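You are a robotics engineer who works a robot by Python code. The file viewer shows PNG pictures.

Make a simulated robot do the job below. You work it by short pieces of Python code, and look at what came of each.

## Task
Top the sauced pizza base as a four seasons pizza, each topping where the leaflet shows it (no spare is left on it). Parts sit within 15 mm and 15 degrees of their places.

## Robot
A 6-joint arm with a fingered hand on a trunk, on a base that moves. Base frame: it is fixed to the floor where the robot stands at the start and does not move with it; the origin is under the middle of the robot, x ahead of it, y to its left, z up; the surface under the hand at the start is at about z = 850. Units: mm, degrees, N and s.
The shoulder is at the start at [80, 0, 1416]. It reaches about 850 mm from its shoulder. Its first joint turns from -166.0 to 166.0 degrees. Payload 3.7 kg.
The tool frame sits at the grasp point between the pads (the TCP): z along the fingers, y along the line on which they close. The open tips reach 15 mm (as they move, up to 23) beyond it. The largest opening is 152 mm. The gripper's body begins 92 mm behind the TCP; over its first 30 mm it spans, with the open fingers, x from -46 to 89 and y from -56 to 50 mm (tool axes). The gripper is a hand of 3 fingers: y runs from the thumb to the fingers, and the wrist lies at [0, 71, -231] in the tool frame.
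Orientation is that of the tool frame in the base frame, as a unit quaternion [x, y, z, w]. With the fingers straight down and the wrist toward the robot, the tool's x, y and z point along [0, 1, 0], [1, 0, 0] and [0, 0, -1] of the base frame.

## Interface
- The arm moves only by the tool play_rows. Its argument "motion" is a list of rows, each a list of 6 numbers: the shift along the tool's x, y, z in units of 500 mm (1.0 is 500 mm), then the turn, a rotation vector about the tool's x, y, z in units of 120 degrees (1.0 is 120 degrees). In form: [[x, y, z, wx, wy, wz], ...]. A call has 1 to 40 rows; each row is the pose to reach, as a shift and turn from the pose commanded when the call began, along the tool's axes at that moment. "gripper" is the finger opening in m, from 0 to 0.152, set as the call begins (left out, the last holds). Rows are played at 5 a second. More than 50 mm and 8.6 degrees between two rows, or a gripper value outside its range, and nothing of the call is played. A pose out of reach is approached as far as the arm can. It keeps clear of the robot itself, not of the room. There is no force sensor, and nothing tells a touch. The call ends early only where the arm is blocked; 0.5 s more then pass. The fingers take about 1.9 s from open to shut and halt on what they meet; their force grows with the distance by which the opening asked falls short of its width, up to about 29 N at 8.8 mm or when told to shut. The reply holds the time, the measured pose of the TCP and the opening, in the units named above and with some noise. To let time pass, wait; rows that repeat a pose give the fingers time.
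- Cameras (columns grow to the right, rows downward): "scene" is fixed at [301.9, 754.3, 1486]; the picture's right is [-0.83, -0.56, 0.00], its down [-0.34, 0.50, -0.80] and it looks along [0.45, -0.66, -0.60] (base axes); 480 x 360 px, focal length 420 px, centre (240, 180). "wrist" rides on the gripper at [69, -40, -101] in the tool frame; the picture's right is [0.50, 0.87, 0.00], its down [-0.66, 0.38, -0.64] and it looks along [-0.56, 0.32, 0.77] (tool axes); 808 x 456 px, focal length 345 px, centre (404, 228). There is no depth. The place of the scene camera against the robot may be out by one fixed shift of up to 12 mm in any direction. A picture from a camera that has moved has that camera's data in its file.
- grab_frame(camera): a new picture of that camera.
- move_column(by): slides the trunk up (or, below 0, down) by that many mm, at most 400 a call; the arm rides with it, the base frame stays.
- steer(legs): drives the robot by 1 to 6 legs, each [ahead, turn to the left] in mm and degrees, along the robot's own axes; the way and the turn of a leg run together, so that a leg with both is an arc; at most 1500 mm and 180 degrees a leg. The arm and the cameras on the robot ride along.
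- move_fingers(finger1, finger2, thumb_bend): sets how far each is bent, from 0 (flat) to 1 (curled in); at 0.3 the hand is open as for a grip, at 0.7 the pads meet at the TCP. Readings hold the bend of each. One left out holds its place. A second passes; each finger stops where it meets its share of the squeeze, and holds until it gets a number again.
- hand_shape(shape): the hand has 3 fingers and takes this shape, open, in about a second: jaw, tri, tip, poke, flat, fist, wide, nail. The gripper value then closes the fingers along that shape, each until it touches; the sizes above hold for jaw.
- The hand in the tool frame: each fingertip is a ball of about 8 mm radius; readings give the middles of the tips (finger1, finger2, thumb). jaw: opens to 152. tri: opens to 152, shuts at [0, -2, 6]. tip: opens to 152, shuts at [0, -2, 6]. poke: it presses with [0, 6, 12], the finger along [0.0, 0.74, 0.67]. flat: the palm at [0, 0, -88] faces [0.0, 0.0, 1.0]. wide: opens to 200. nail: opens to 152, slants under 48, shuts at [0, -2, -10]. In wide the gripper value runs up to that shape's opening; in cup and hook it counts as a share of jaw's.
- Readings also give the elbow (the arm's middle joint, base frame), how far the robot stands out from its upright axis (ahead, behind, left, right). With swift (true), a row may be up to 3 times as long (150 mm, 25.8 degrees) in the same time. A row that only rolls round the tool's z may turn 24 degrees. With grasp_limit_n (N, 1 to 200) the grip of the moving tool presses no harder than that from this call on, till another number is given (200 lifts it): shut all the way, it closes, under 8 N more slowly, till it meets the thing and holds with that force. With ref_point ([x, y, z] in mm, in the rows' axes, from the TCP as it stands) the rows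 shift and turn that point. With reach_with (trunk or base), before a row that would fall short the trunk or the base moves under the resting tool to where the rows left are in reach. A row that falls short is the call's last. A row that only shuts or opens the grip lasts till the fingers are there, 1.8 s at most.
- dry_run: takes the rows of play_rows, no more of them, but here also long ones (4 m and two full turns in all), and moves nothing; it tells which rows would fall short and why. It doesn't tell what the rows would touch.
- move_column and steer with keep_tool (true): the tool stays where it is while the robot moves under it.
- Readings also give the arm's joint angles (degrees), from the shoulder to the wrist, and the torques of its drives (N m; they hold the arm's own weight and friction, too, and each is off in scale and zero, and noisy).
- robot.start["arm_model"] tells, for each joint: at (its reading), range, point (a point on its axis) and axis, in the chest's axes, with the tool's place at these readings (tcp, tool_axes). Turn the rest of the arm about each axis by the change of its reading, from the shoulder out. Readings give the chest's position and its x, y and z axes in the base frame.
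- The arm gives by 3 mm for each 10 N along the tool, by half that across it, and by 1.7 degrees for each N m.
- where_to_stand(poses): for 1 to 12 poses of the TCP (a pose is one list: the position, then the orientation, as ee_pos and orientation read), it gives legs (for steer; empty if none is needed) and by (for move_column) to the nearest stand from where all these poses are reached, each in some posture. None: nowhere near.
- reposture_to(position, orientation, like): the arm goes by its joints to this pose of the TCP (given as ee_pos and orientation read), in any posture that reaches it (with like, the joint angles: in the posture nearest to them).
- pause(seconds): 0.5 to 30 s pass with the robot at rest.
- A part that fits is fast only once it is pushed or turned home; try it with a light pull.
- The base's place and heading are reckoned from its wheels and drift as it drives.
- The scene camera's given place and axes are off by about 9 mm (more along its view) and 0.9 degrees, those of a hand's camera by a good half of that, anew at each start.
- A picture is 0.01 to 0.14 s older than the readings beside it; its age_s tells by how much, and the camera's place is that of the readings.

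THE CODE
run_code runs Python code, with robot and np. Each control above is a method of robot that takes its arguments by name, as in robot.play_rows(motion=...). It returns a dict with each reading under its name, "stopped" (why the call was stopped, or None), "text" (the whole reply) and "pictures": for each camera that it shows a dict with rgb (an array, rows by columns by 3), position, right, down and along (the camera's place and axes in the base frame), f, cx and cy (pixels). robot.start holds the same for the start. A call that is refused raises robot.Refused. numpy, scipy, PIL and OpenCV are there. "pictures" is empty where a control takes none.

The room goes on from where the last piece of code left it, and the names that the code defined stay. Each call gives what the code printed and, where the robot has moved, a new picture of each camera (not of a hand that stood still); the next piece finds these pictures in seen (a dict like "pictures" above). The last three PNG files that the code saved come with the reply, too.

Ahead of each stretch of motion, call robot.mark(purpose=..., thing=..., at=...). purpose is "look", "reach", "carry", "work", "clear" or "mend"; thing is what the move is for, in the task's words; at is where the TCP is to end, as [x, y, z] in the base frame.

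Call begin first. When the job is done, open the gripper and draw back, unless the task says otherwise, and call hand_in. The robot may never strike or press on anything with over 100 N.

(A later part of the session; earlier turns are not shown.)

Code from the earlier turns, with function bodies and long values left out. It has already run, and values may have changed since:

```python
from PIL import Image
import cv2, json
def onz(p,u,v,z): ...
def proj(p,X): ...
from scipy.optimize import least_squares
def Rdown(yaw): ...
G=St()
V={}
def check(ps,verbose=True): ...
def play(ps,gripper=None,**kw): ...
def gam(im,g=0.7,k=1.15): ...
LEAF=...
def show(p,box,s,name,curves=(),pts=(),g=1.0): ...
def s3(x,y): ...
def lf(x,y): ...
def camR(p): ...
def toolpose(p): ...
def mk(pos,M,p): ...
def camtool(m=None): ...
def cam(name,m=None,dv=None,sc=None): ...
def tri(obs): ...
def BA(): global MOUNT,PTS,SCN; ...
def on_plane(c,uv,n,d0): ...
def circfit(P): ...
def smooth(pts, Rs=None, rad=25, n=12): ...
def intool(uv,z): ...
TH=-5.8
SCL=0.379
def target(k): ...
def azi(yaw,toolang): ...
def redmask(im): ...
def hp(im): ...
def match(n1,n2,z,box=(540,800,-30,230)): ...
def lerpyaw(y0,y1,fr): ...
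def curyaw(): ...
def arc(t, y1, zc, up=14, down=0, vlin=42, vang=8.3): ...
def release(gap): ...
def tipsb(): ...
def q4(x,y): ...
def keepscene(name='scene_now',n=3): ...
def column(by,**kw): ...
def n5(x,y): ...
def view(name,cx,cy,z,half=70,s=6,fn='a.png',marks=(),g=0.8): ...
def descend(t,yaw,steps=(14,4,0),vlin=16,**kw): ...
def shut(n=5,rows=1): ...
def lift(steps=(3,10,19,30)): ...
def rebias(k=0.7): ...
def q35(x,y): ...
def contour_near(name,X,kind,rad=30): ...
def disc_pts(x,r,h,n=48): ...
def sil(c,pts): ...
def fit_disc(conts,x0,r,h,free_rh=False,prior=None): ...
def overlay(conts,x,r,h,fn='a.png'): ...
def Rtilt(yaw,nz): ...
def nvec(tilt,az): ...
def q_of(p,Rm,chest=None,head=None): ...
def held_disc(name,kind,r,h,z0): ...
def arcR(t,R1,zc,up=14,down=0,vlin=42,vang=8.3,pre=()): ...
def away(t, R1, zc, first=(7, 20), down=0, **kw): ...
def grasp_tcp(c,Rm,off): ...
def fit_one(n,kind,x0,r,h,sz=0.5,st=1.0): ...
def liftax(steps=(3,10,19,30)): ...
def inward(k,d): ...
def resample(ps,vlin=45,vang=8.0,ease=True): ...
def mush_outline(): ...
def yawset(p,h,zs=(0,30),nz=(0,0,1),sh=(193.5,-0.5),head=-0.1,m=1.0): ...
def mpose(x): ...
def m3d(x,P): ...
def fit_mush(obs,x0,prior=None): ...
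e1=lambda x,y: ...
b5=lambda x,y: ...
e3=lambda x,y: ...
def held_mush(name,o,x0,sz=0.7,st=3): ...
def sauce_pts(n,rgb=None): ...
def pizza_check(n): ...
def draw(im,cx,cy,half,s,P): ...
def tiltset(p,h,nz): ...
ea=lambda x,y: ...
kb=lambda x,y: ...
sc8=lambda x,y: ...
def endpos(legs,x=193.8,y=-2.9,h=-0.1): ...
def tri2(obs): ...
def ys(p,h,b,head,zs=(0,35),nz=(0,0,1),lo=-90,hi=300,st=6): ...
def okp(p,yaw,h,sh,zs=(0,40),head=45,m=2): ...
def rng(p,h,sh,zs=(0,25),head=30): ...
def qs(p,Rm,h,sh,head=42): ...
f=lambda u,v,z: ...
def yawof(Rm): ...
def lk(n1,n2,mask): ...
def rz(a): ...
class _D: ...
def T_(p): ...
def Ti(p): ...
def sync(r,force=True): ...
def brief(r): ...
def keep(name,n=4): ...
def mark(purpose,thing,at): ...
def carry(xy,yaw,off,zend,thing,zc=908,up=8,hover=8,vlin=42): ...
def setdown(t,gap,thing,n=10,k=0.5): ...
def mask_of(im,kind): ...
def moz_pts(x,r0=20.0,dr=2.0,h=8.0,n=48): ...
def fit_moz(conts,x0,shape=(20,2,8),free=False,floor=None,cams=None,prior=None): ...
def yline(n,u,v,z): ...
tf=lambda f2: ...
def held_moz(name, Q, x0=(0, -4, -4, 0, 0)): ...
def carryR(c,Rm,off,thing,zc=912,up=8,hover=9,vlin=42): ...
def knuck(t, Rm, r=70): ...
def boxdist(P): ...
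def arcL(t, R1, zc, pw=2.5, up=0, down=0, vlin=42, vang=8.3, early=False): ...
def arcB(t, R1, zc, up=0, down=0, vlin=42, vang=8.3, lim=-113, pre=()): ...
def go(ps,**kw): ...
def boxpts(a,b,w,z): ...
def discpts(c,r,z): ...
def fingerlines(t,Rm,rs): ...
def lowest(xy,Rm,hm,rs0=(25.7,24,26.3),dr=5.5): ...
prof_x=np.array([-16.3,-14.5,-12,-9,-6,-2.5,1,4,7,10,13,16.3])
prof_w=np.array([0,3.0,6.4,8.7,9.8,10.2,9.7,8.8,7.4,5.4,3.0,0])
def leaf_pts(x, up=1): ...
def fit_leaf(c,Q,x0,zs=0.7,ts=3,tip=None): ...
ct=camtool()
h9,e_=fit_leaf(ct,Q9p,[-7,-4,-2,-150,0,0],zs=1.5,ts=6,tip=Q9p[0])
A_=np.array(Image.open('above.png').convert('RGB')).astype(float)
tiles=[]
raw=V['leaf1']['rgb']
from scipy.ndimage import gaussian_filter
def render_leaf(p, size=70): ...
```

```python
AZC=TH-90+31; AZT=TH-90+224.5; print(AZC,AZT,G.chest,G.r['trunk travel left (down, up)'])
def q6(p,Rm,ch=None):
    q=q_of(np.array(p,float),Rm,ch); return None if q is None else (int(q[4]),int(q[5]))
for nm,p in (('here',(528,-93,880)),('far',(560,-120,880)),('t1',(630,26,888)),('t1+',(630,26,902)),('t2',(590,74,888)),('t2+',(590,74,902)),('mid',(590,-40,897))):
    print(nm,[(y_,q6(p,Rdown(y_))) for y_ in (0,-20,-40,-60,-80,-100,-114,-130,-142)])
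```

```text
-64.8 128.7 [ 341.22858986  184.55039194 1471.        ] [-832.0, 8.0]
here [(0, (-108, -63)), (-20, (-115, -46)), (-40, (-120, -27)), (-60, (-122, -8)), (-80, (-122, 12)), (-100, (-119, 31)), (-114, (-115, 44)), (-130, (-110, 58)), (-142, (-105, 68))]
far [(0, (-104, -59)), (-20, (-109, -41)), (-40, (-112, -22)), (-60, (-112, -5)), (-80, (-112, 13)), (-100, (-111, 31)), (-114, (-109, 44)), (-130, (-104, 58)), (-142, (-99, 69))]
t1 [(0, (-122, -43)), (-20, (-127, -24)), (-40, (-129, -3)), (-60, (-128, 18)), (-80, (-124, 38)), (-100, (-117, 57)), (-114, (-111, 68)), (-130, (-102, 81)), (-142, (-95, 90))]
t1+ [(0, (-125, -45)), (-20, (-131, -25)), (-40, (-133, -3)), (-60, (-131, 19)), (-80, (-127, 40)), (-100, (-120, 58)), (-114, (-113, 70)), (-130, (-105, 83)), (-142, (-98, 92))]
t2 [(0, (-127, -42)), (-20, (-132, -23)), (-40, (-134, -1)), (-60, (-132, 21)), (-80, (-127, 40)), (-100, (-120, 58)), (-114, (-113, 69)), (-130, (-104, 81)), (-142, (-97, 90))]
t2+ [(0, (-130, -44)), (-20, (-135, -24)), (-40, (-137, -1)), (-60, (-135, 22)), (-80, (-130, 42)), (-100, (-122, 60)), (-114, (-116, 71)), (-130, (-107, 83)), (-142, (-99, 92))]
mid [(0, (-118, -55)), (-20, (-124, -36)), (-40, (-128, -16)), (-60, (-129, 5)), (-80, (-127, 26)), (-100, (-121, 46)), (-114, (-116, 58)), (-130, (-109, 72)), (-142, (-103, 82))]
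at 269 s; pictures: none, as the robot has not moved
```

```python
rebias(0.6)
hl=h9.copy(); psi=AZT-(90-hl[3])  # az = psi+90-phi
psi=(psi+180)%360-180; print(psi)
R1=Rdown(psi); MZ1=np.array([630.8,27.2]); tp=np.array([*MZ1,887.0+2.5])-R1@hl[:3]; print(tp)
shd=G.chest[:2]+80*np.array([np.cos(np.radians(G.head)),np.sin(np.radians(G.head))])
def turnpath(ctrl,T,pw,end):
    p0=G.p.copy(); y0=yawof(G.R); out=[]
    for s in np.linspace(0,1,61):
        w=s**pw; xy=(1-w)**2*p0[:2]+2*w*(1-w)*np.array(ctrl)+w*w*end[:2]
        z=p0[2]+(end[2]-p0[2])*min(1,w*1.3); d_=shd-xy
        out.append((np.r_[xy,z],Rtilt(y0+(psi-y0)*s,nvec(T*np.sin(np.pi*s**1.3)+1e-6,np.degrees(np.arctan2(d_[1],d_[0]))))))
    return resample(out,30,8.3)
for ctrl in ((590,-110),(620,-120),(640,-130)):
  for pw in (1.0,1.5):
    for T in (0,6,10,14):
        ps=turnpath(ctrl,T,pw,tp+[0,0,10]); print(ctrl,pw,T,len(ps),min(q_of(*p)[4] for p in ps))
```

```text
-113.7424957714305
[635.61517149  19.29499183 887.37315079]
(590, -110) 1.0 0 19 -125.0
(590, -110) 1.0 6 19 -124.0
(590, -110) 1.0 10 19 -123.0
(590, -110) 1.0 14 19 -121.0
(590, -110) 1.5 0 19 -124.0
(590, -110) 1.5 6 19 -123.0
(590, -110) 1.5 10 19 -122.0
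(590, -110) 1.5 14 19 -120.0
(620, -120) 1.0 0 19 -124.0
(620, -120) 1.0 6 19 -123.0
(620, -120) 1.0 10 19 -121.0
(620, -120) 1.0 14 19 -119.0
(620, -120) 1.5 0 19 -122.0
(620, -120) 1.5 6 19 -121.0
(620, -120) 1.5 10 19 -120.0
(620, -120) 1.5 14 19 -118.0
(640, -130) 1.0 0 19 -122.0
(640, -130) 1.0 6 19 -121.0
(640, -130) 1.0 10 19 -120.0
(640, -130) 1.0 14 19 -119.0
(640, -130) 1.5 0 19 -120.0
(640, -130) 1.5 6 19 -120.0
(640, -130) 1.5 10 19 -119.0
(640, -130) 1.5 14 19 -117.0
at 269 s; pictures: none, as the robot has not moved
```

```python
def turnpath(ctrl,T,pw,end,fin=0.8):
    p0=G.p.copy(); y0=yawof(G.R); out=[]
    for s in np.linspace(0,1,81):
        w=s**pw; c1=np.array(ctrl[0]); c2=np.array(ctrl[1])
        xy=(1-w)**3*p0[:2]+3*w*(1-w)**2*c1+3*w*w*(1-w)*c2+w**3*end[:2]
        z=p0[2]+(end[2]-p0[2])*np.clip((w-0.25)/0.55,0,1); d_=shd-xy; k=min(1,s/fin)
        out.append((np.r_[xy,z],Rtilt(y0+(psi-y0)*k,nvec(T*np.sin(np.pi*s**1.1)+1e-6,np.degrees(np.arctan2(d_[1],d_[0]))))))
    return resample(out,28,8.3)
for ctrl in (((570,-135),(640,-110)),((575,-150),(650,-125))):
  for pw in (1.2,1.6):
    for T in (0,5,9):
        ps=turnpath(ctrl,T,pw,tp+[0,0,10]); print(ctrl,pw,T,len(ps),min(q_of(*p)[4] for p in ps),check(ps,False))
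```

```text
((570, -135), (640, -110)) 1.2 0 21 -115.0 4
((570, -135), (640, -110)) 1.2 5 21 -116.0 6
((570, -135), (640, -110)) 1.2 9 22 -116.0 7
((570, -135), (640, -110)) 1.6 0 22 -114.0 0
((570, -135), (640, -110)) 1.6 5 22 -116.0 7
((570, -135), (640, -110)) 1.6 9 22 -116.0 6
((575, -150), (650, -125)) 1.2 0 22 -112.0 0
((575, -150), (650, -125)) 1.2 5 22 -114.0 0
((575, -150), (650, -125)) 1.2 9 22 -114.0 0
((575, -150), (650, -125)) 1.6 0 22 -113.0 0
((575, -150), (650, -125)) 1.6 5 22 -114.0 0
((575, -150), (650, -125)) 1.6 9 22 -114.0 0
at 269 s; pictures: none, as the robot has not moved
```

```python
ps=turnpath(((575,-150),(650,-125)),0,1.2,tp+[0,0,10])
for p in ps: print(p[0].round(0),round(yawof(p[1])),end=' | ')
mark('carry','basil leaf',tp)
r=go(ps)
keep('R1'); pizza_check('R1'); show(V['R1'],(290,140,500,310),6,'a.png',g=0.7,curves=[sil(ct,leaf_pts(hl))[0]])
view('R1',625,45,887,half=70,s=6,fn='b.png',marks=[(*MZ1,18),(590.5,73.5,18)]);
```

```text
[531. -96. 879.] 18 | [ 536. -100.  879.] 10 | [ 541. -105.  879.] 2 | [ 547. -110.  879.] -6 | [ 553. -114.  879.] -13 | [ 560. -117.  879.] -21 | [ 566. -119.  879.] -29 | [ 574. -121.  880.] -37 | [ 581. -121.  882.] -45 | [ 588. -120.  883.] -53 | [ 595. -118.  885.] -61 | [ 602. -114.  886.] -69 | [ 609. -109.  888.] -77 | [ 615. -102.  890.] -85 | [621. -94. 892.] -93 | [626. -83. 893.] -101 | [630. -71. 895.] -109 | [635. -52. 897.] -114 | [637. -25. 897.] -114 | [637.   2. 897.] -114 | [636.  15. 897.] -114 | [636.  19. 897.] -114 | t 273.8 stopped None pos [634.6  19.  898.4] yaw -113.6 z [ 0.  0. -1.] gap 13.2 bend [0.74, 0.72, 0.57] 
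   tips [[9.3, 4.7, -10.5], [-13.0, 8.0, -10.7], [-0.2, -16.3, -11.2]] q [105.5, 11.3, 0.0, 83.3, 37.0, -112.4, 69.2] chest [ 341.3  184.5 1471. ]
   err [-1.  -0.3  1. ] 0.1 deg
pizza [674.9 103.4] 246
at 274 s; pictures: scene, wrist, a.png, b.png
```

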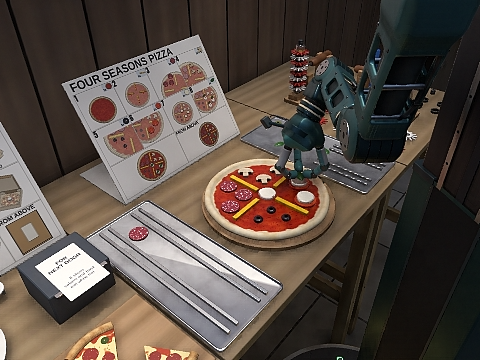

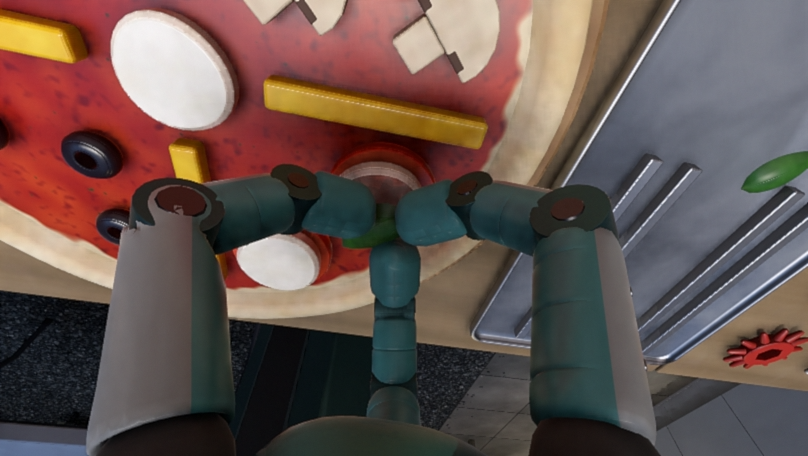

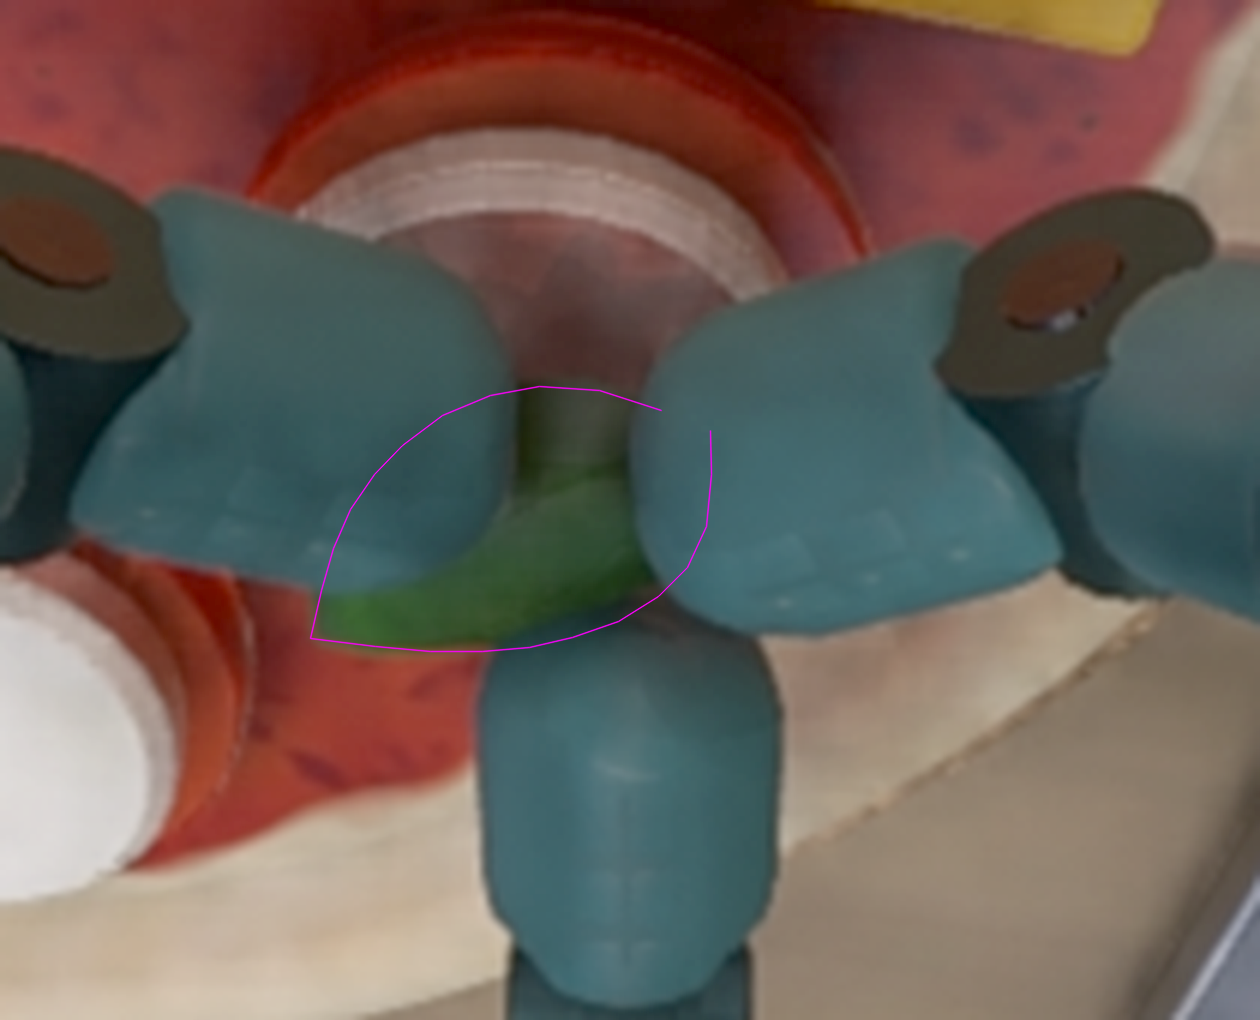

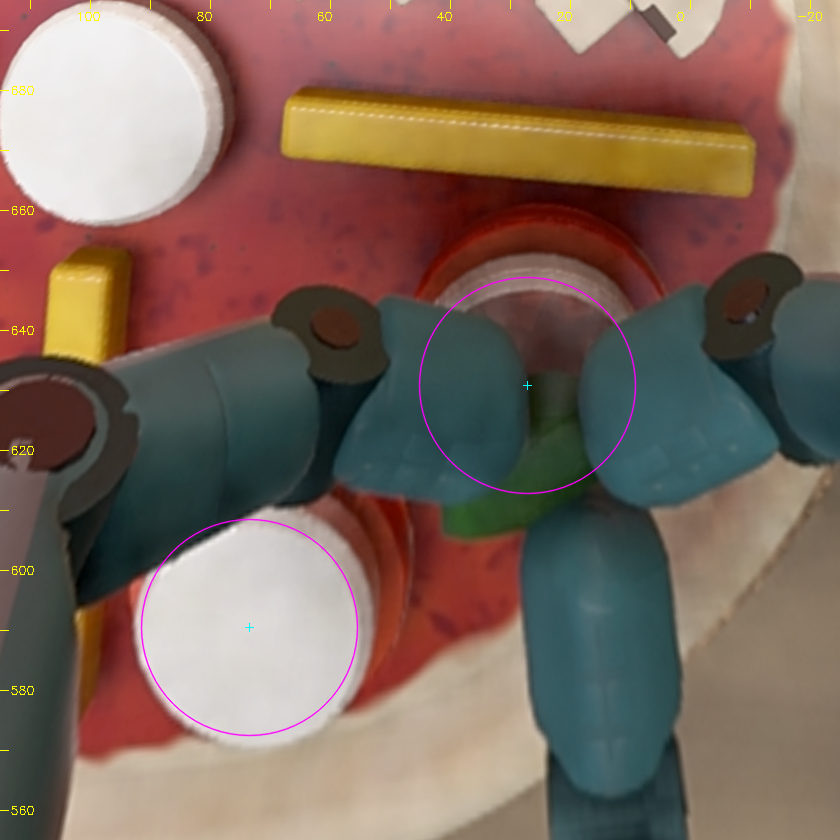

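```python
rebias(0.6); Rm=G.R.copy(); tp2=np.array([629.6,26.5,887.5+2.4])-Rm@hl[:3]; print(tp2)
r=play([(tp2+[0,0,5],Rm),(tp2+[0,0,1.5],Rm),(tp2,Rm)]); print(r['joint torques'],tipsb().round(1))
keep('R2'); show(V['R2'],(290,140,500,310),6,'a.png',g=0.7,curves=[sil(ct,leaf_pts(hl))[0]])
```

```text
[634.41517151  18.5949918  887.77315095]
t 274.8 stopped None pos [635.1  19.1 887.7] yaw -113.5 z [ 0.     0.002 -1.   ] gap 13.2 bend [0.74, 0.72, 0.57] 
   tips [[9.3, 4.7, -10.5], [-13.4, 6.2, -10.1], [-0.2, -16.3, -11.2]] q [105.5, 11.5, 0.0, 80.7, 36.5, -110.5, 67.6] chest [ 341.2  184.7 1471. ]
   err [ 0.7  0.5 -0.1] 0.3 deg
[-0.19, 6.3, -0.35, 3.27, 0.49, 0.05, 0.18] [[641.8  11.  898.2]
 [620.4  18.7 897.8]
 [641.5  34.1 898.9]]
at 275 s; pictures: scene, wrist, a.png
```

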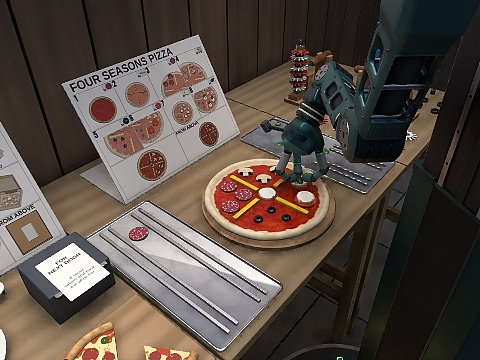

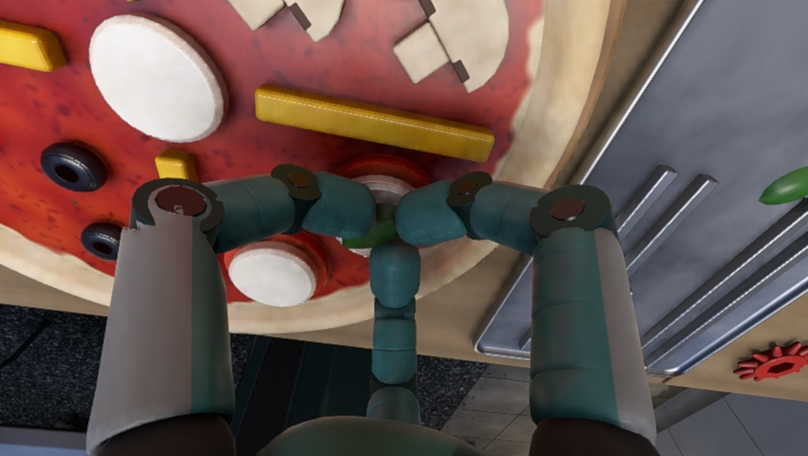

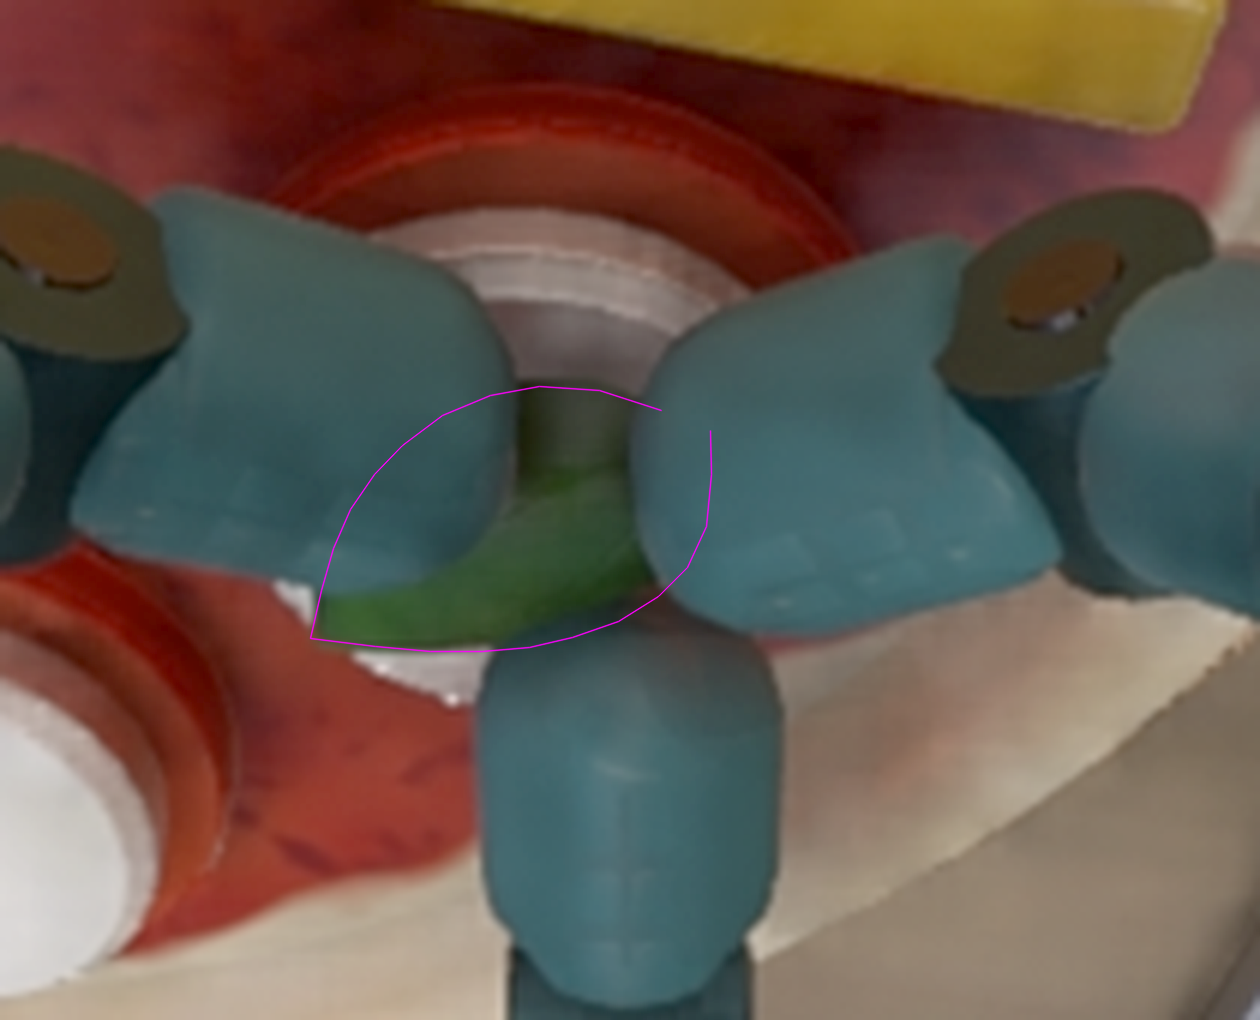

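```python
mark('clear','basil leaf',G.mp+[0,0,15])
r=play([(G.p+[0,0,0.5],G.R.copy())],gripper=30,grasp_limit_n=10); print(r['joint torques'],tipsb().round(1))
keep('R3'); show(V['R3'],(290,140,500,310),6,'a.png',g=0.7,curves=[sil(ct,leaf_pts(hl))[0]])
```

```text
t 276.0 stopped None pos [635.1  18.5 888.1] yaw -113.5 z [ 0.     0.002 -1.   ] gap 30.5 bend [0.68, 0.67, 0.53] 
   tips [[19.5, 10.6, -9.5], [-19.5, 12.5, -10.3], [1.2, -24.6, -9.9]] q [105.6, 11.5, 0.0, 80.8, 36.5, -110.6, 67.6] chest [ 341.3  184.6 1471. ]
   err [ 0.6 -0.  -0.2] 0.3 deg
[-0.95, 6.27, -0.5, 4.05, 0.61, 0.01, 0.31] [[648.7   1.  897.6]
 [612.2  14.8 898.4]
 [646.   40.6 898. ]]
at 276 s; pictures: scene, wrist, a.png
```

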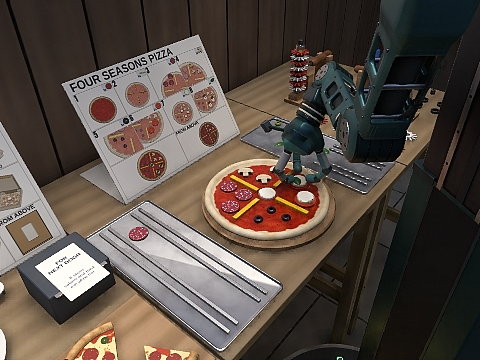

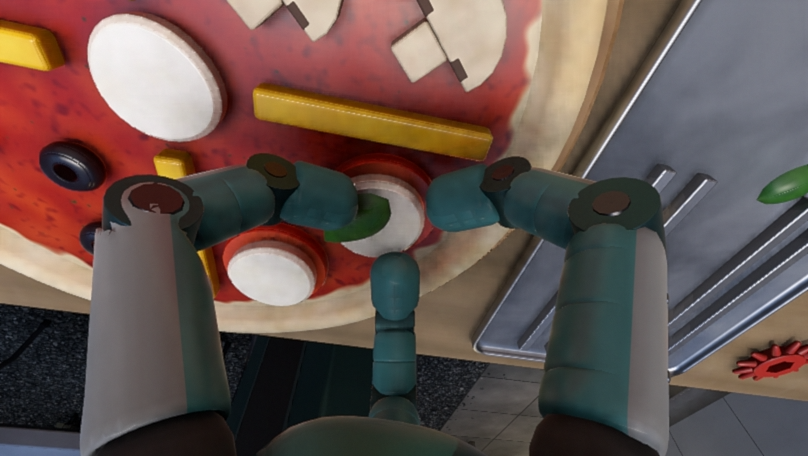

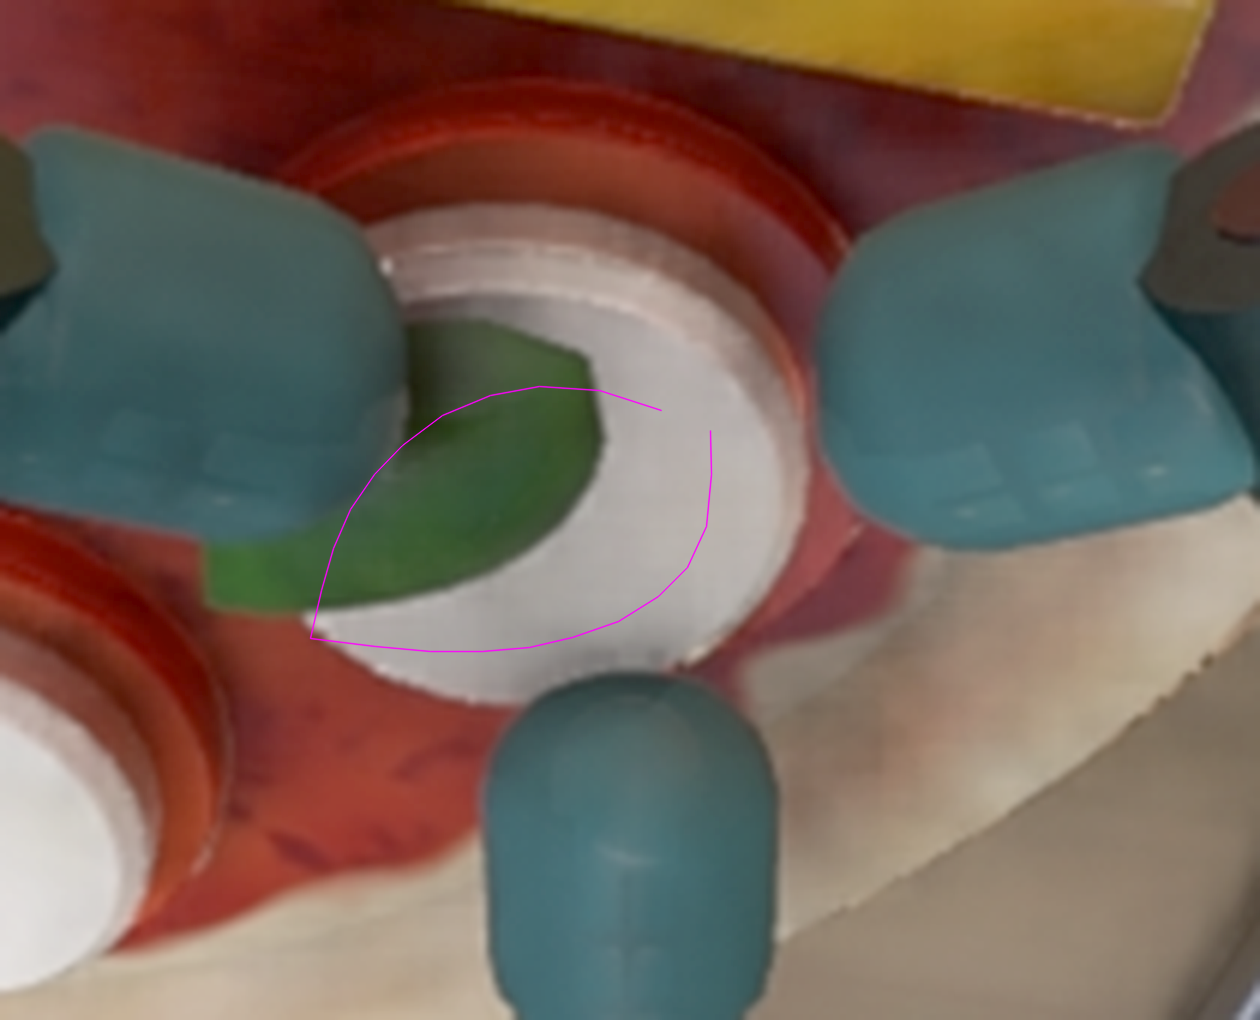

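```python
def white_contour(name,X):
    c=cam(name); uv=proj(c,X); a=V[name]['rgb'].astype(float)
    m=((a[...,2]>0.62*a[...,0])&(a[...,1]>0.66*a[...,0])&(a[...,0]>a[...,2]-12)&(a.mean(2)>60)).astype(np.uint8)
    m=cv2.morphologyEx(m,cv2.MORPH_OPEN,np.ones((3,3),np.uint8))
    cs,_=cv2.findContours(m,cv2.RETR_EXTERNAL,cv2.CHAIN_APPROX_NONE)
    b=max(cs,key=lambda q: cv2.pointPolygonTest(q,(float(uv[0]),float(uv[1])),True)); P=b[:,0,:]+0.5
    return P
Pc=white_contour('R3',[673,102,879])
show(V['R3'],(70,0,250,160),6,'a.png',pts=Pc[::8],g=0.9)
show(V['R3'],(210,215,340,315),9,'b.png',g=0.9)
show(V['R3'],(310,145,450,270),8,'c.png',g=0.7)
```

```text
at 276 s; pictures: a.png, b.png, c.png
```

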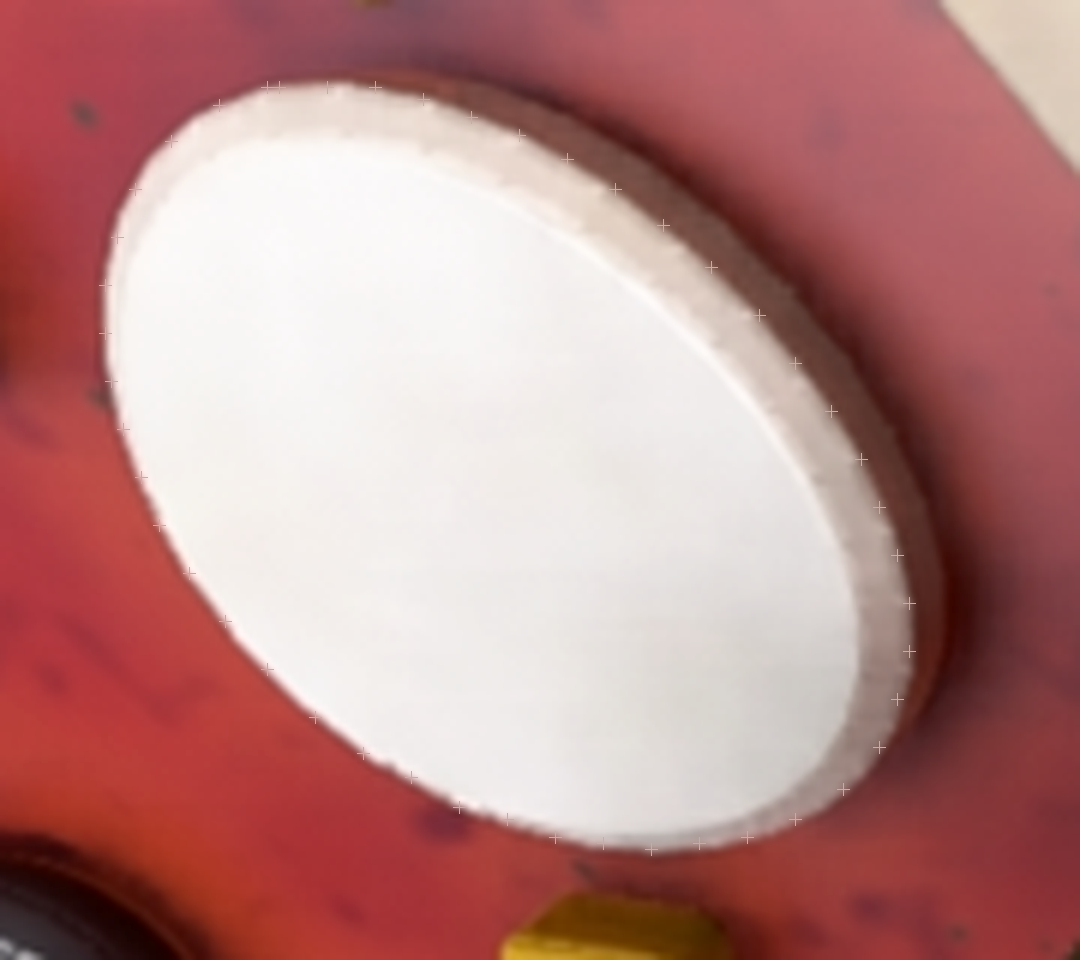

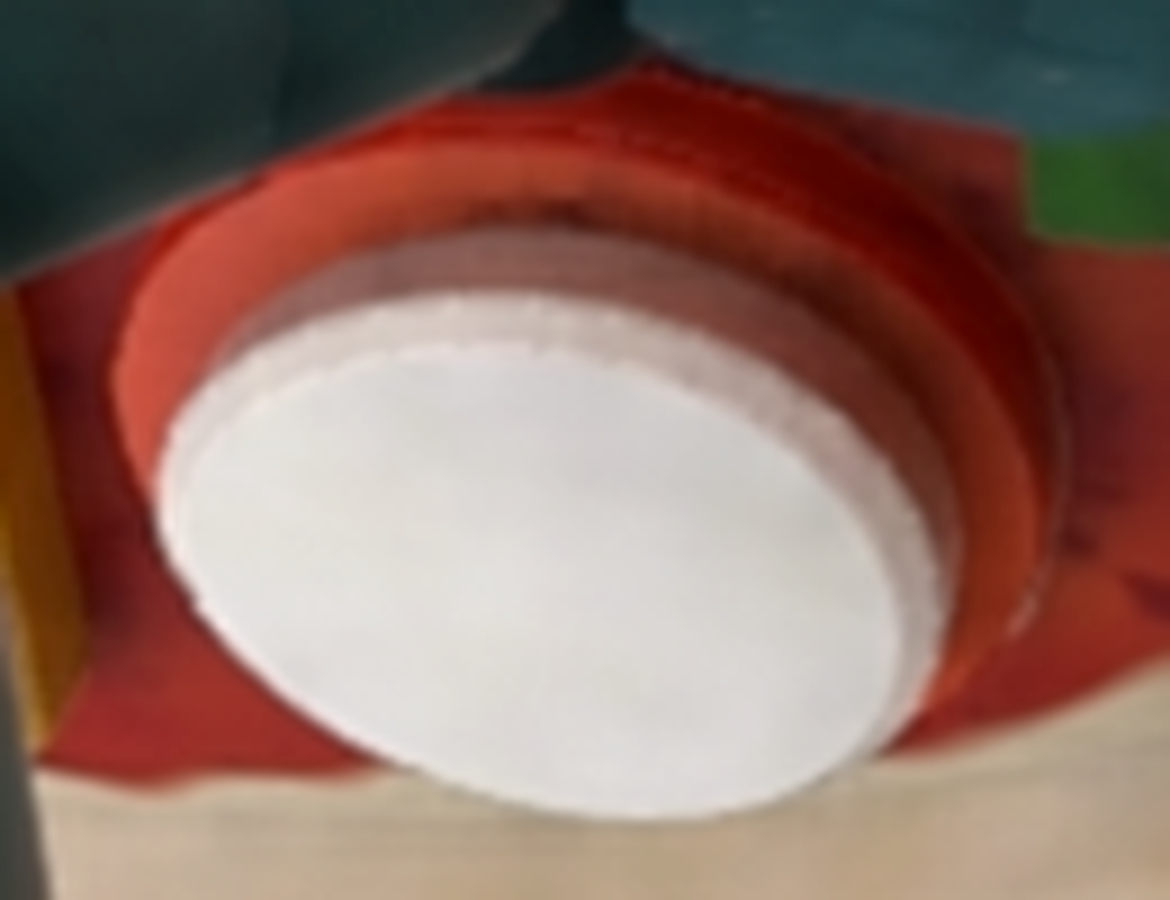

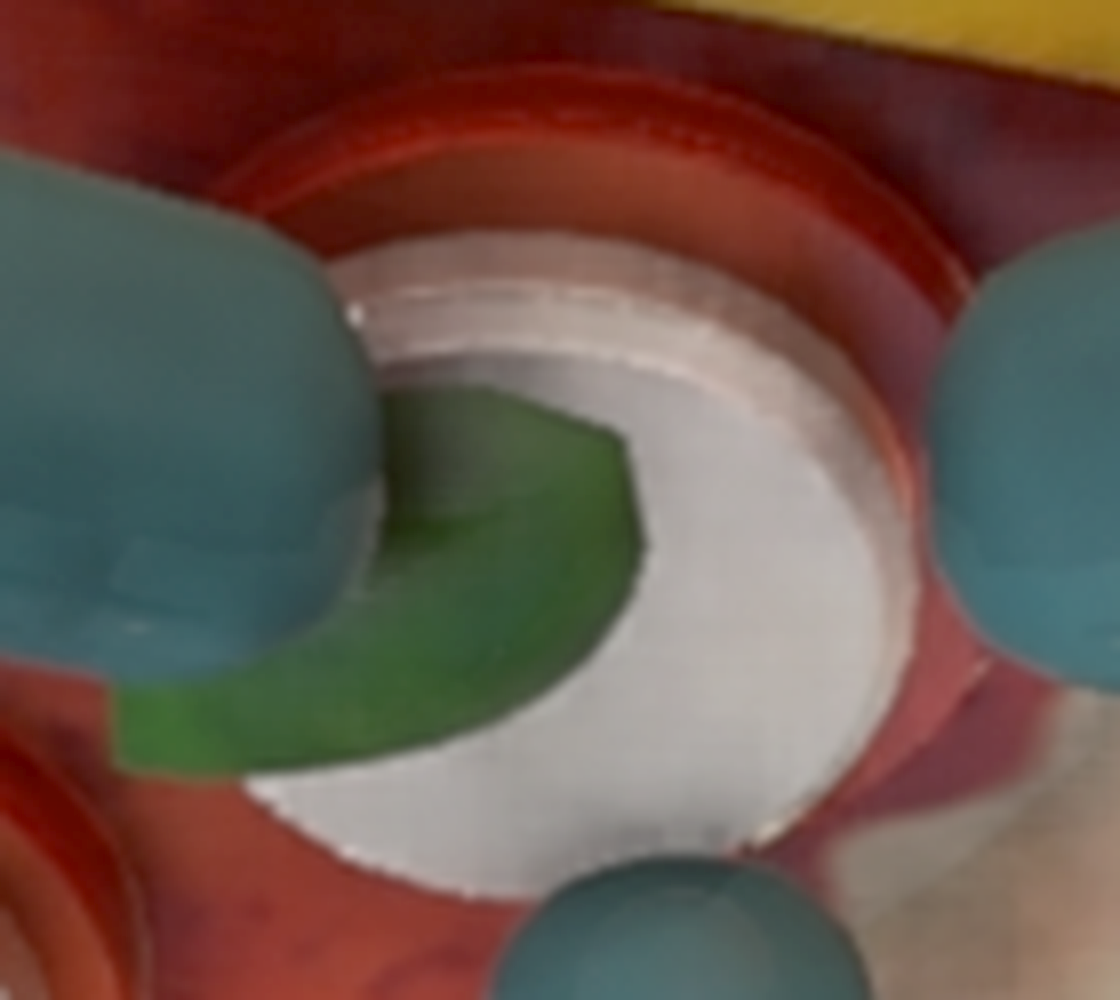

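```python
c_=cam('R3'); tz=V['R3']['tp'][0][2]
def ringfit(rings,x0):
    # rings: list of (points, radius, dz from top)
    def f(x):
        o=[]
        for P,r_,dz in rings:
            X=np.array([onz(c_,u,v,x[2]+dz) for u,v in P]); o.append(np.hypot(X[:,0]-x[0],X[:,1]-x[1])-r_)
        return np.concatenate(o)
    s=least_squares(f,x0); return s.x.round(1),np.std(s.fun).round(2)
def ringfree(P,z):
    X=np.array([onz(c_,u,v,z) for u,v in P]); s=least_squares(lambda x: np.hypot(X[:,0]-x[0],X[:,1]-x[1])-x[2],[*X[:,:2].mean(0),18]); return s.x.round(2)
top_c=np.array([(122,280),(160,190),(240,143),(330,133),(430,152),(540,207),(650,295),(760,405),(830,515),(858,630),(840,740),(770,808),(660,832),(530,825),(400,772),(280,680),(185,560),(130,430)])/6+[70,0]
top_2=np.array([(180,520),(215,430),(300,370),(420,345),(540,345),(660,380),(780,450),(860,540),(900,640),(870,740),(780,802),(650,822),(500,803),(370,752),(260,675),(195,590)])/9+[210,215]
top_1=np.array([(390,360),(480,347),(580,350),(680,375),(770,425),(845,500),(880,590),(875,690),(830,780),(770,835),(520,900),(400,872),(310,830),(250,785)])/8+[310,145]
eq_c=np.array([(103,300),(135,185),(220,105),(330,82),(470,112),(610,183),(760,315),(865,460),(912,610),(890,735),(800,820),(660,854)])/6+[70,0]
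print('eq c',[ (z,ringfree(eq_c,z)[2]) for z in (875,877,879,881)])
for nm,P,zs in (('c',top_c,(878,880,882,884)),('t2',top_2,(882,884,886,888)),('t1',top_1,(882,884,886,888))): print(nm,[(z,ringfree(P,z).tolist()) for z in zs])
Ql=np.array([(112,765),(108,690),(390,388),(480,385),(560,412),(622,437),(643,540),(620,610),(560,680),(470,732),(360,762),(240,777),(170,778)])/8+[310,145]
for z0 in (888,890):
    xl,e_=fit_leaf(c_,Ql,[635,34,z0,128,0,0],zs=3,ts=10,tip=Ql[0]); print(xl.round(1),e_)
print(tz)
```

```text
eq c [(875, np.float64(20.86)), (877, np.float64(20.52)), (879, np.float64(20.18)), (881, np.float64(19.83))]
c [(878, [671.97, 104.02, 18.79]), (880, [672.77, 102.67, 18.47]), (882, [673.57, 101.32, 18.15]), (884, [674.37, 99.98, 17.84])]
t2 [(882, [582.31, 75.47, 19.46]), (884, [584.7, 74.58, 19.12]), (886, [587.09, 73.68, 18.78]), (888, [589.48, 72.79, 18.44])]
t1 [(882, [624.54, 25.8, 19.11]), (884, [626.19, 25.78, 18.78]), (886, [627.85, 25.75, 18.44]), (888, [629.5, 25.72, 18.11])]
[634.8  34.1 892.7 133.2  -3.7  -1.8] 0.6976554819367484
[635.   34.1 893.  133.4  -3.5  -1.9] 0.6429997013936527
888.932824340857
at 276 s; pictures: none, as the robot has not moved
```

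```python
mark('mend','basil leaf',G.mp+[-5.5,-8.8,-1.5])
p0=G.p.copy(); Rm=G.R.copy()
r=play([(p0+[-2,-3.2,-0.5],Rm),(p0+[-4.2,-6.8,-1.0],Rm),(p0+[-5.6,-9.0,-1.6],Rm)]); print(r['joint torques'],tipsb().round(1))
keep('R4'); show(V['R4'],(290,140,500,310),6,'a.png',g=0.7,curves=[sil(cam('R4'),leaf_pts([629.5,25.8,891,128.7,0,0]))[0]])
```

```text
t 277.2 stopped None pos [630.9  10.6 888.2] yaw -113.5 z [ 0.003  0.004 -1.   ] gap 30.1 bend [0.68, 0.68, 0.54] 
   tips [[19.5, 10.6, -9.5], [-19.5, 12.5, -10.3], [0.4, -23.6, -9.7]] q [106.9, 12.4, 0.0, 79.3, 36.1, -111.0, 66.1] chest [ 341.2  184.7 1471. ]
   err [2.1 1.  1.5] 0.4 deg
[-0.66, 4.87, -0.77, 3.71, 0.43, 0.02, 0.27] [[644.5  -6.9 897.7]
 [608.    6.9 898.4]
 [640.7  32.1 898. ]]
at 277 s; pictures: scene, wrist, a.png
```

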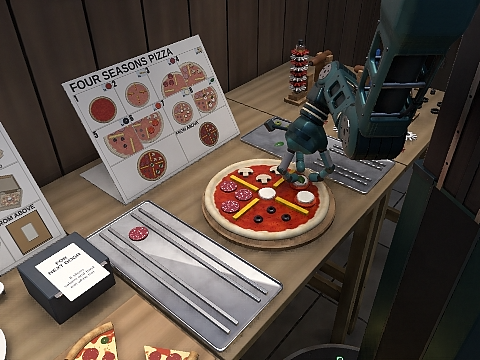

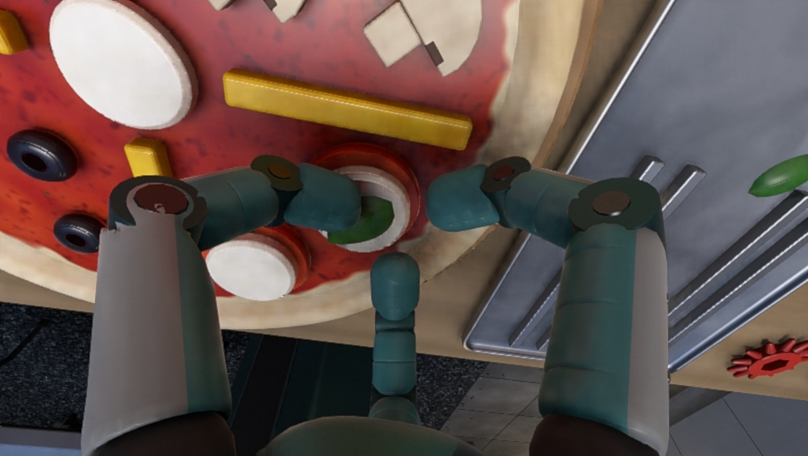

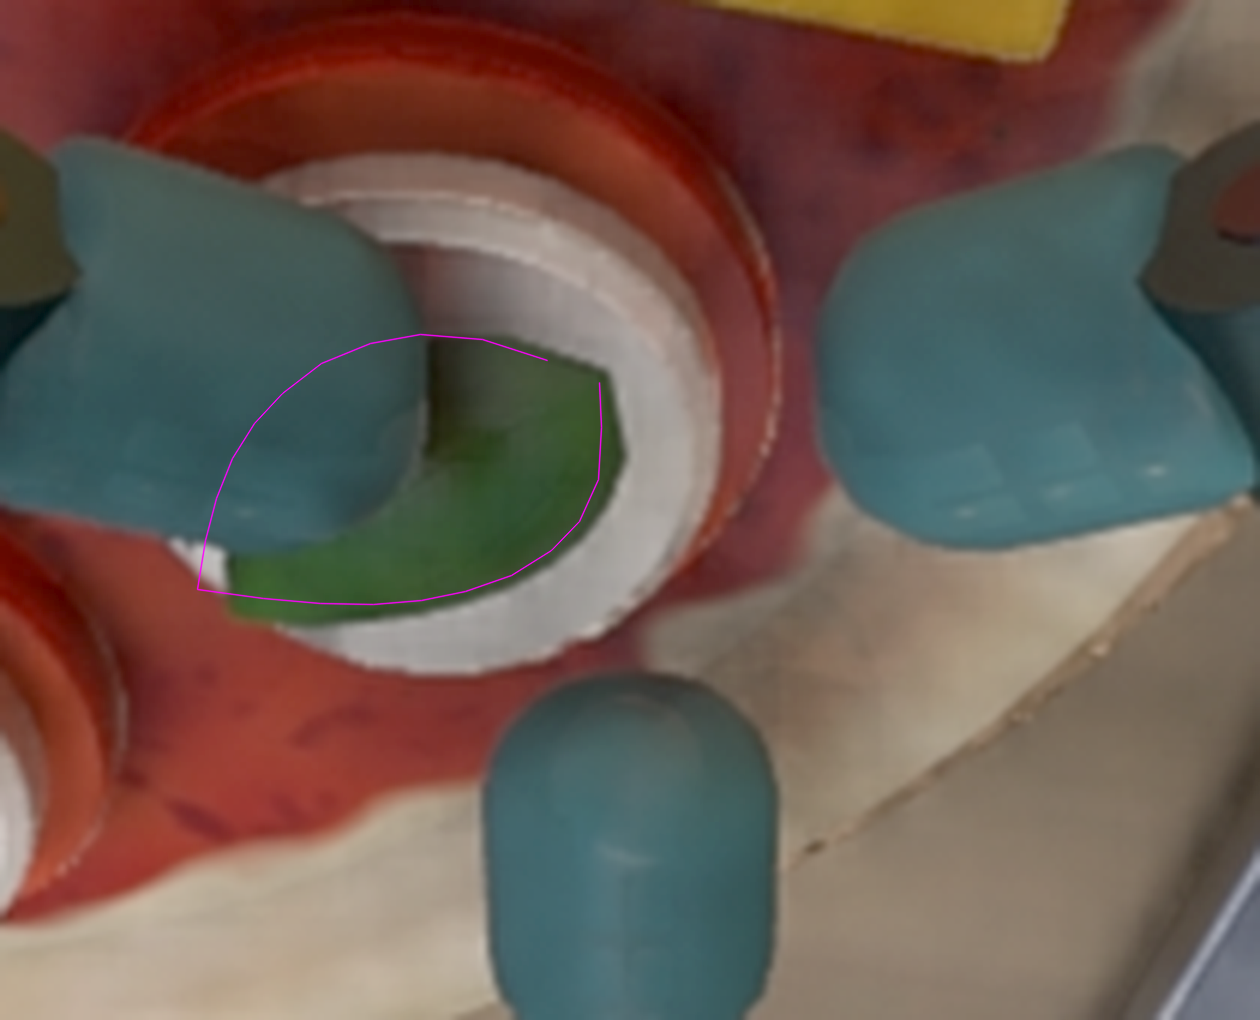

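```python
view('R3',630,26,887.5,half=32,s=10,fn=None)
ims=[view(n,630,26,887.5,half=32,s=8,fn=None,marks=[(629.5,25.8,18.15)],g=0.7) for n in ('R2','R3','R4')]
ims2=[view(n,630,26,878.5,half=32,s=8,fn=None,marks=[(630,26,24.5)],g=0.7) for n in ('R2','R3','R4')]
Image.fromarray(np.vstack([np.hstack(ims),np.hstack(ims2)])).save('a.png')
a_=V['R3']['rgb'][150:255,270:410]; b_=V['R4']['rgb'][150:255,270:410]
Image.fromarray(gam(np.hstack([a_,b_]),0.7,1.0)).resize((1680,630),Image.LANCZOS).save('b.png')
print(V['R3']['tp'][0],V['R4']['tp'][0])
```

```text
[634.58271754  18.6016832  888.93282434] [630.39669764  10.39525512 887.99951795]
at 277 s; pictures: a.png, b.png
```

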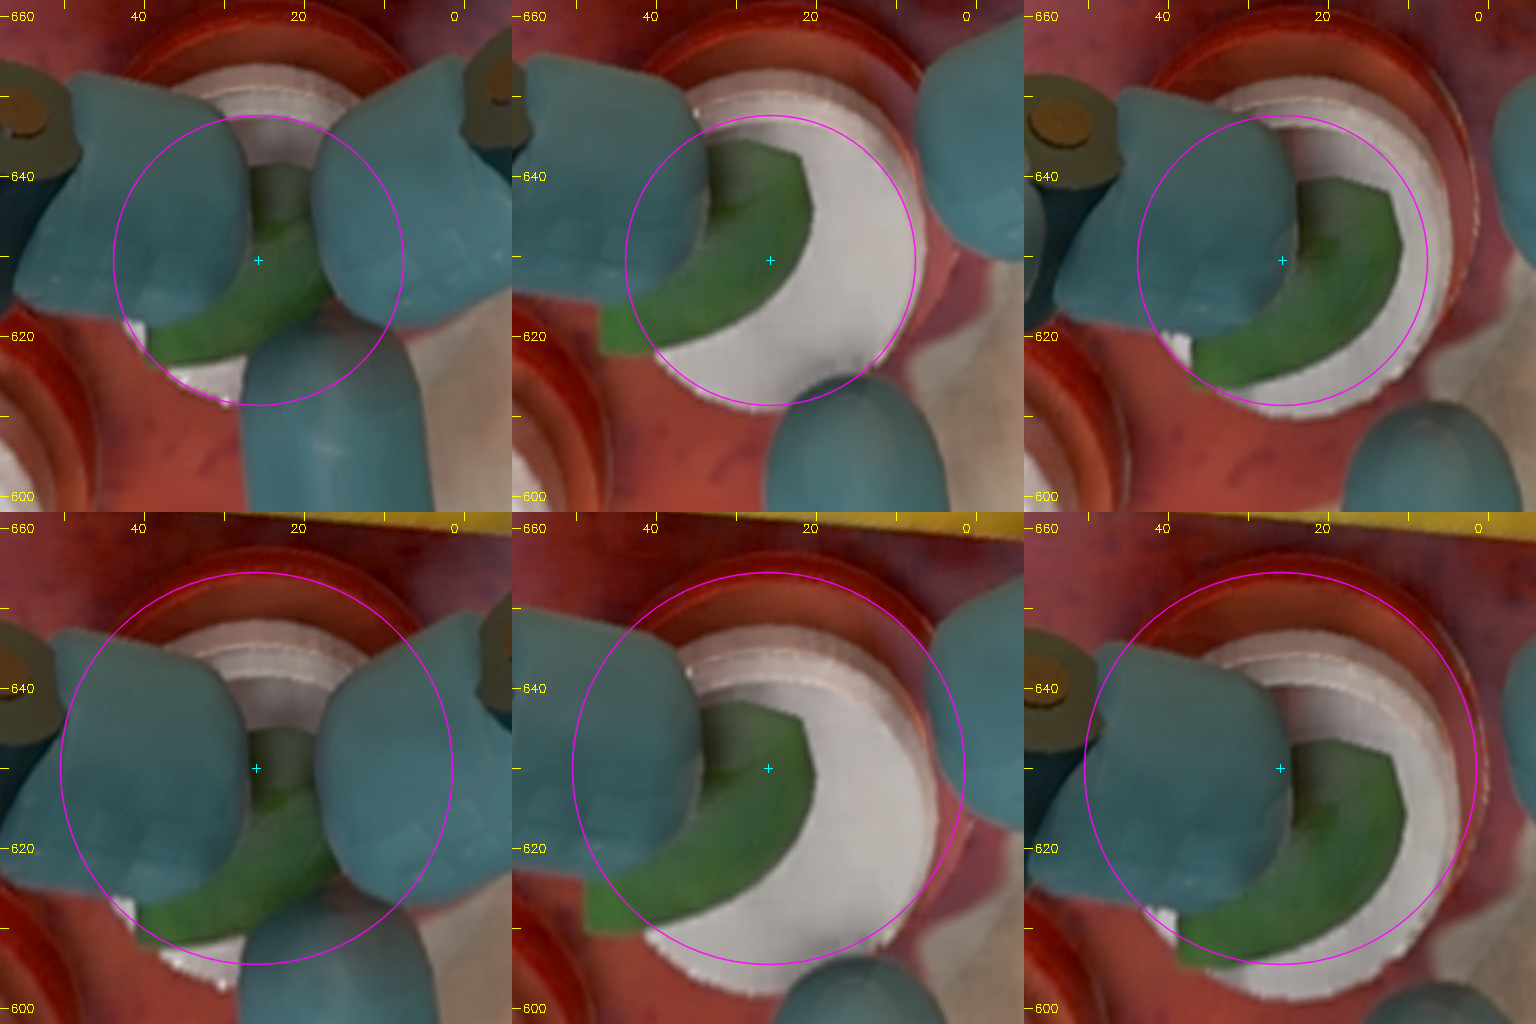

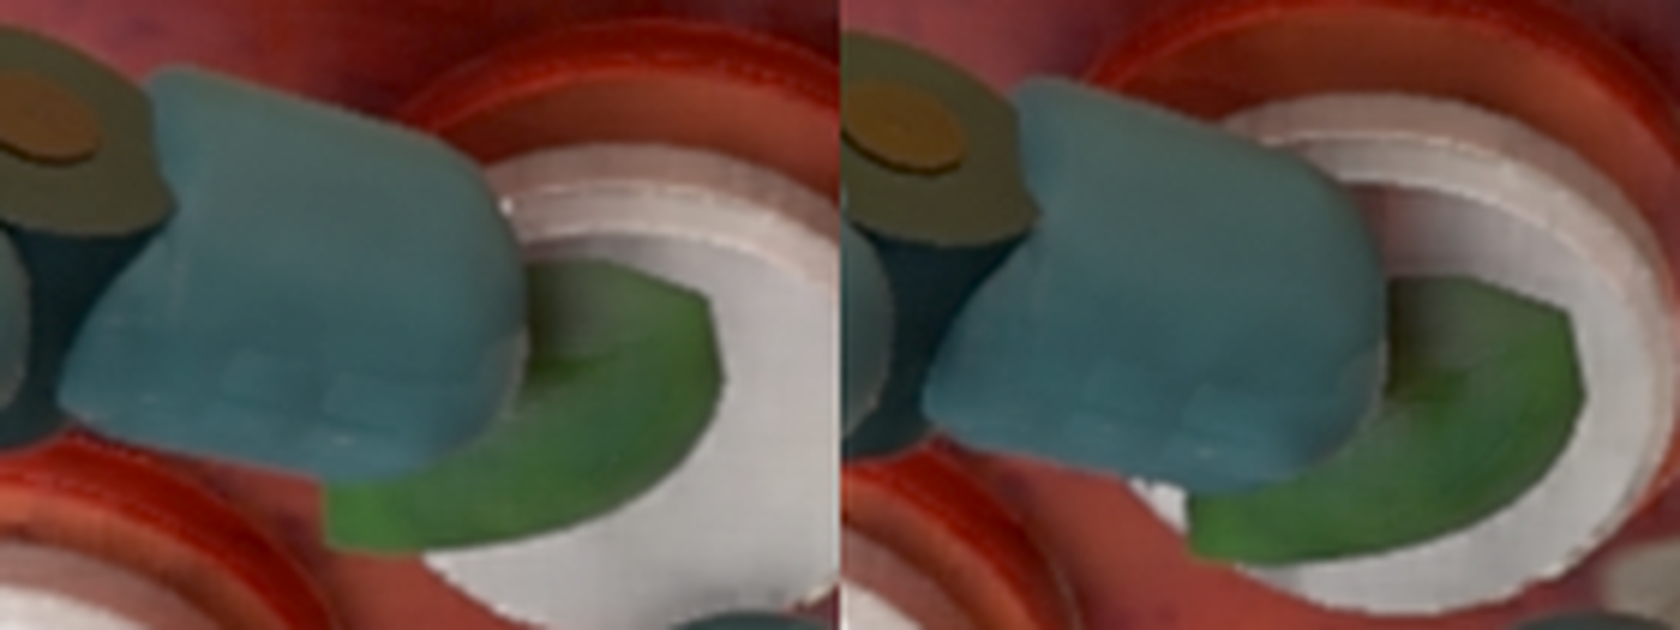

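```python
p0=G.p.copy(); Rm=G.R.copy()
mark('clear','basil leaf',G.mp+[0,0,3])
r=play([(p0+[0,0,2],Rm),(p0+[0,0,4.2],Rm)]); print(r['joint torques'],tipsb().round(1))
keep('R5')
a_=V['R4']['rgb'][150:255,270:410]; b_=V['R5']['rgb'][150:255,270:410]
Image.fromarray(gam(np.hstack([a_,b_]),0.7,1.0)).resize((1680,630),Image.LANCZOS).save('b.png'); print(V['R5']['tp'][0])
```

```text
t 277.9 stopped None pos [629.5   9.6 891.4] yaw -113.5 z [ 0.     0.002 -1.   ] gap 28.7 bend [0.68, 0.68, 0.55] 
   tips [[19.5, 10.6, -9.5], [-19.5, 12.5, -10.3], [1.0, -23.2, -9.2]] q [107.1, 12.3, 0.0, 80.3, 36.2, -111.8, 66.6] chest [ 341.3  184.6 1471. ]
   err [ 0.7 -0.   0.5] 0.3 deg
[-0.01, 5.75, -0.16, 3.62, 0.68, -0.08, 0.2] [[643.2  -7.9 900.9]
 [606.7   5.9 901.7]
 [639.7  30.4 900.6]]
[629.16161111  10.36081214 891.38780171]
at 278 s; pictures: scene, wrist, b.png
```

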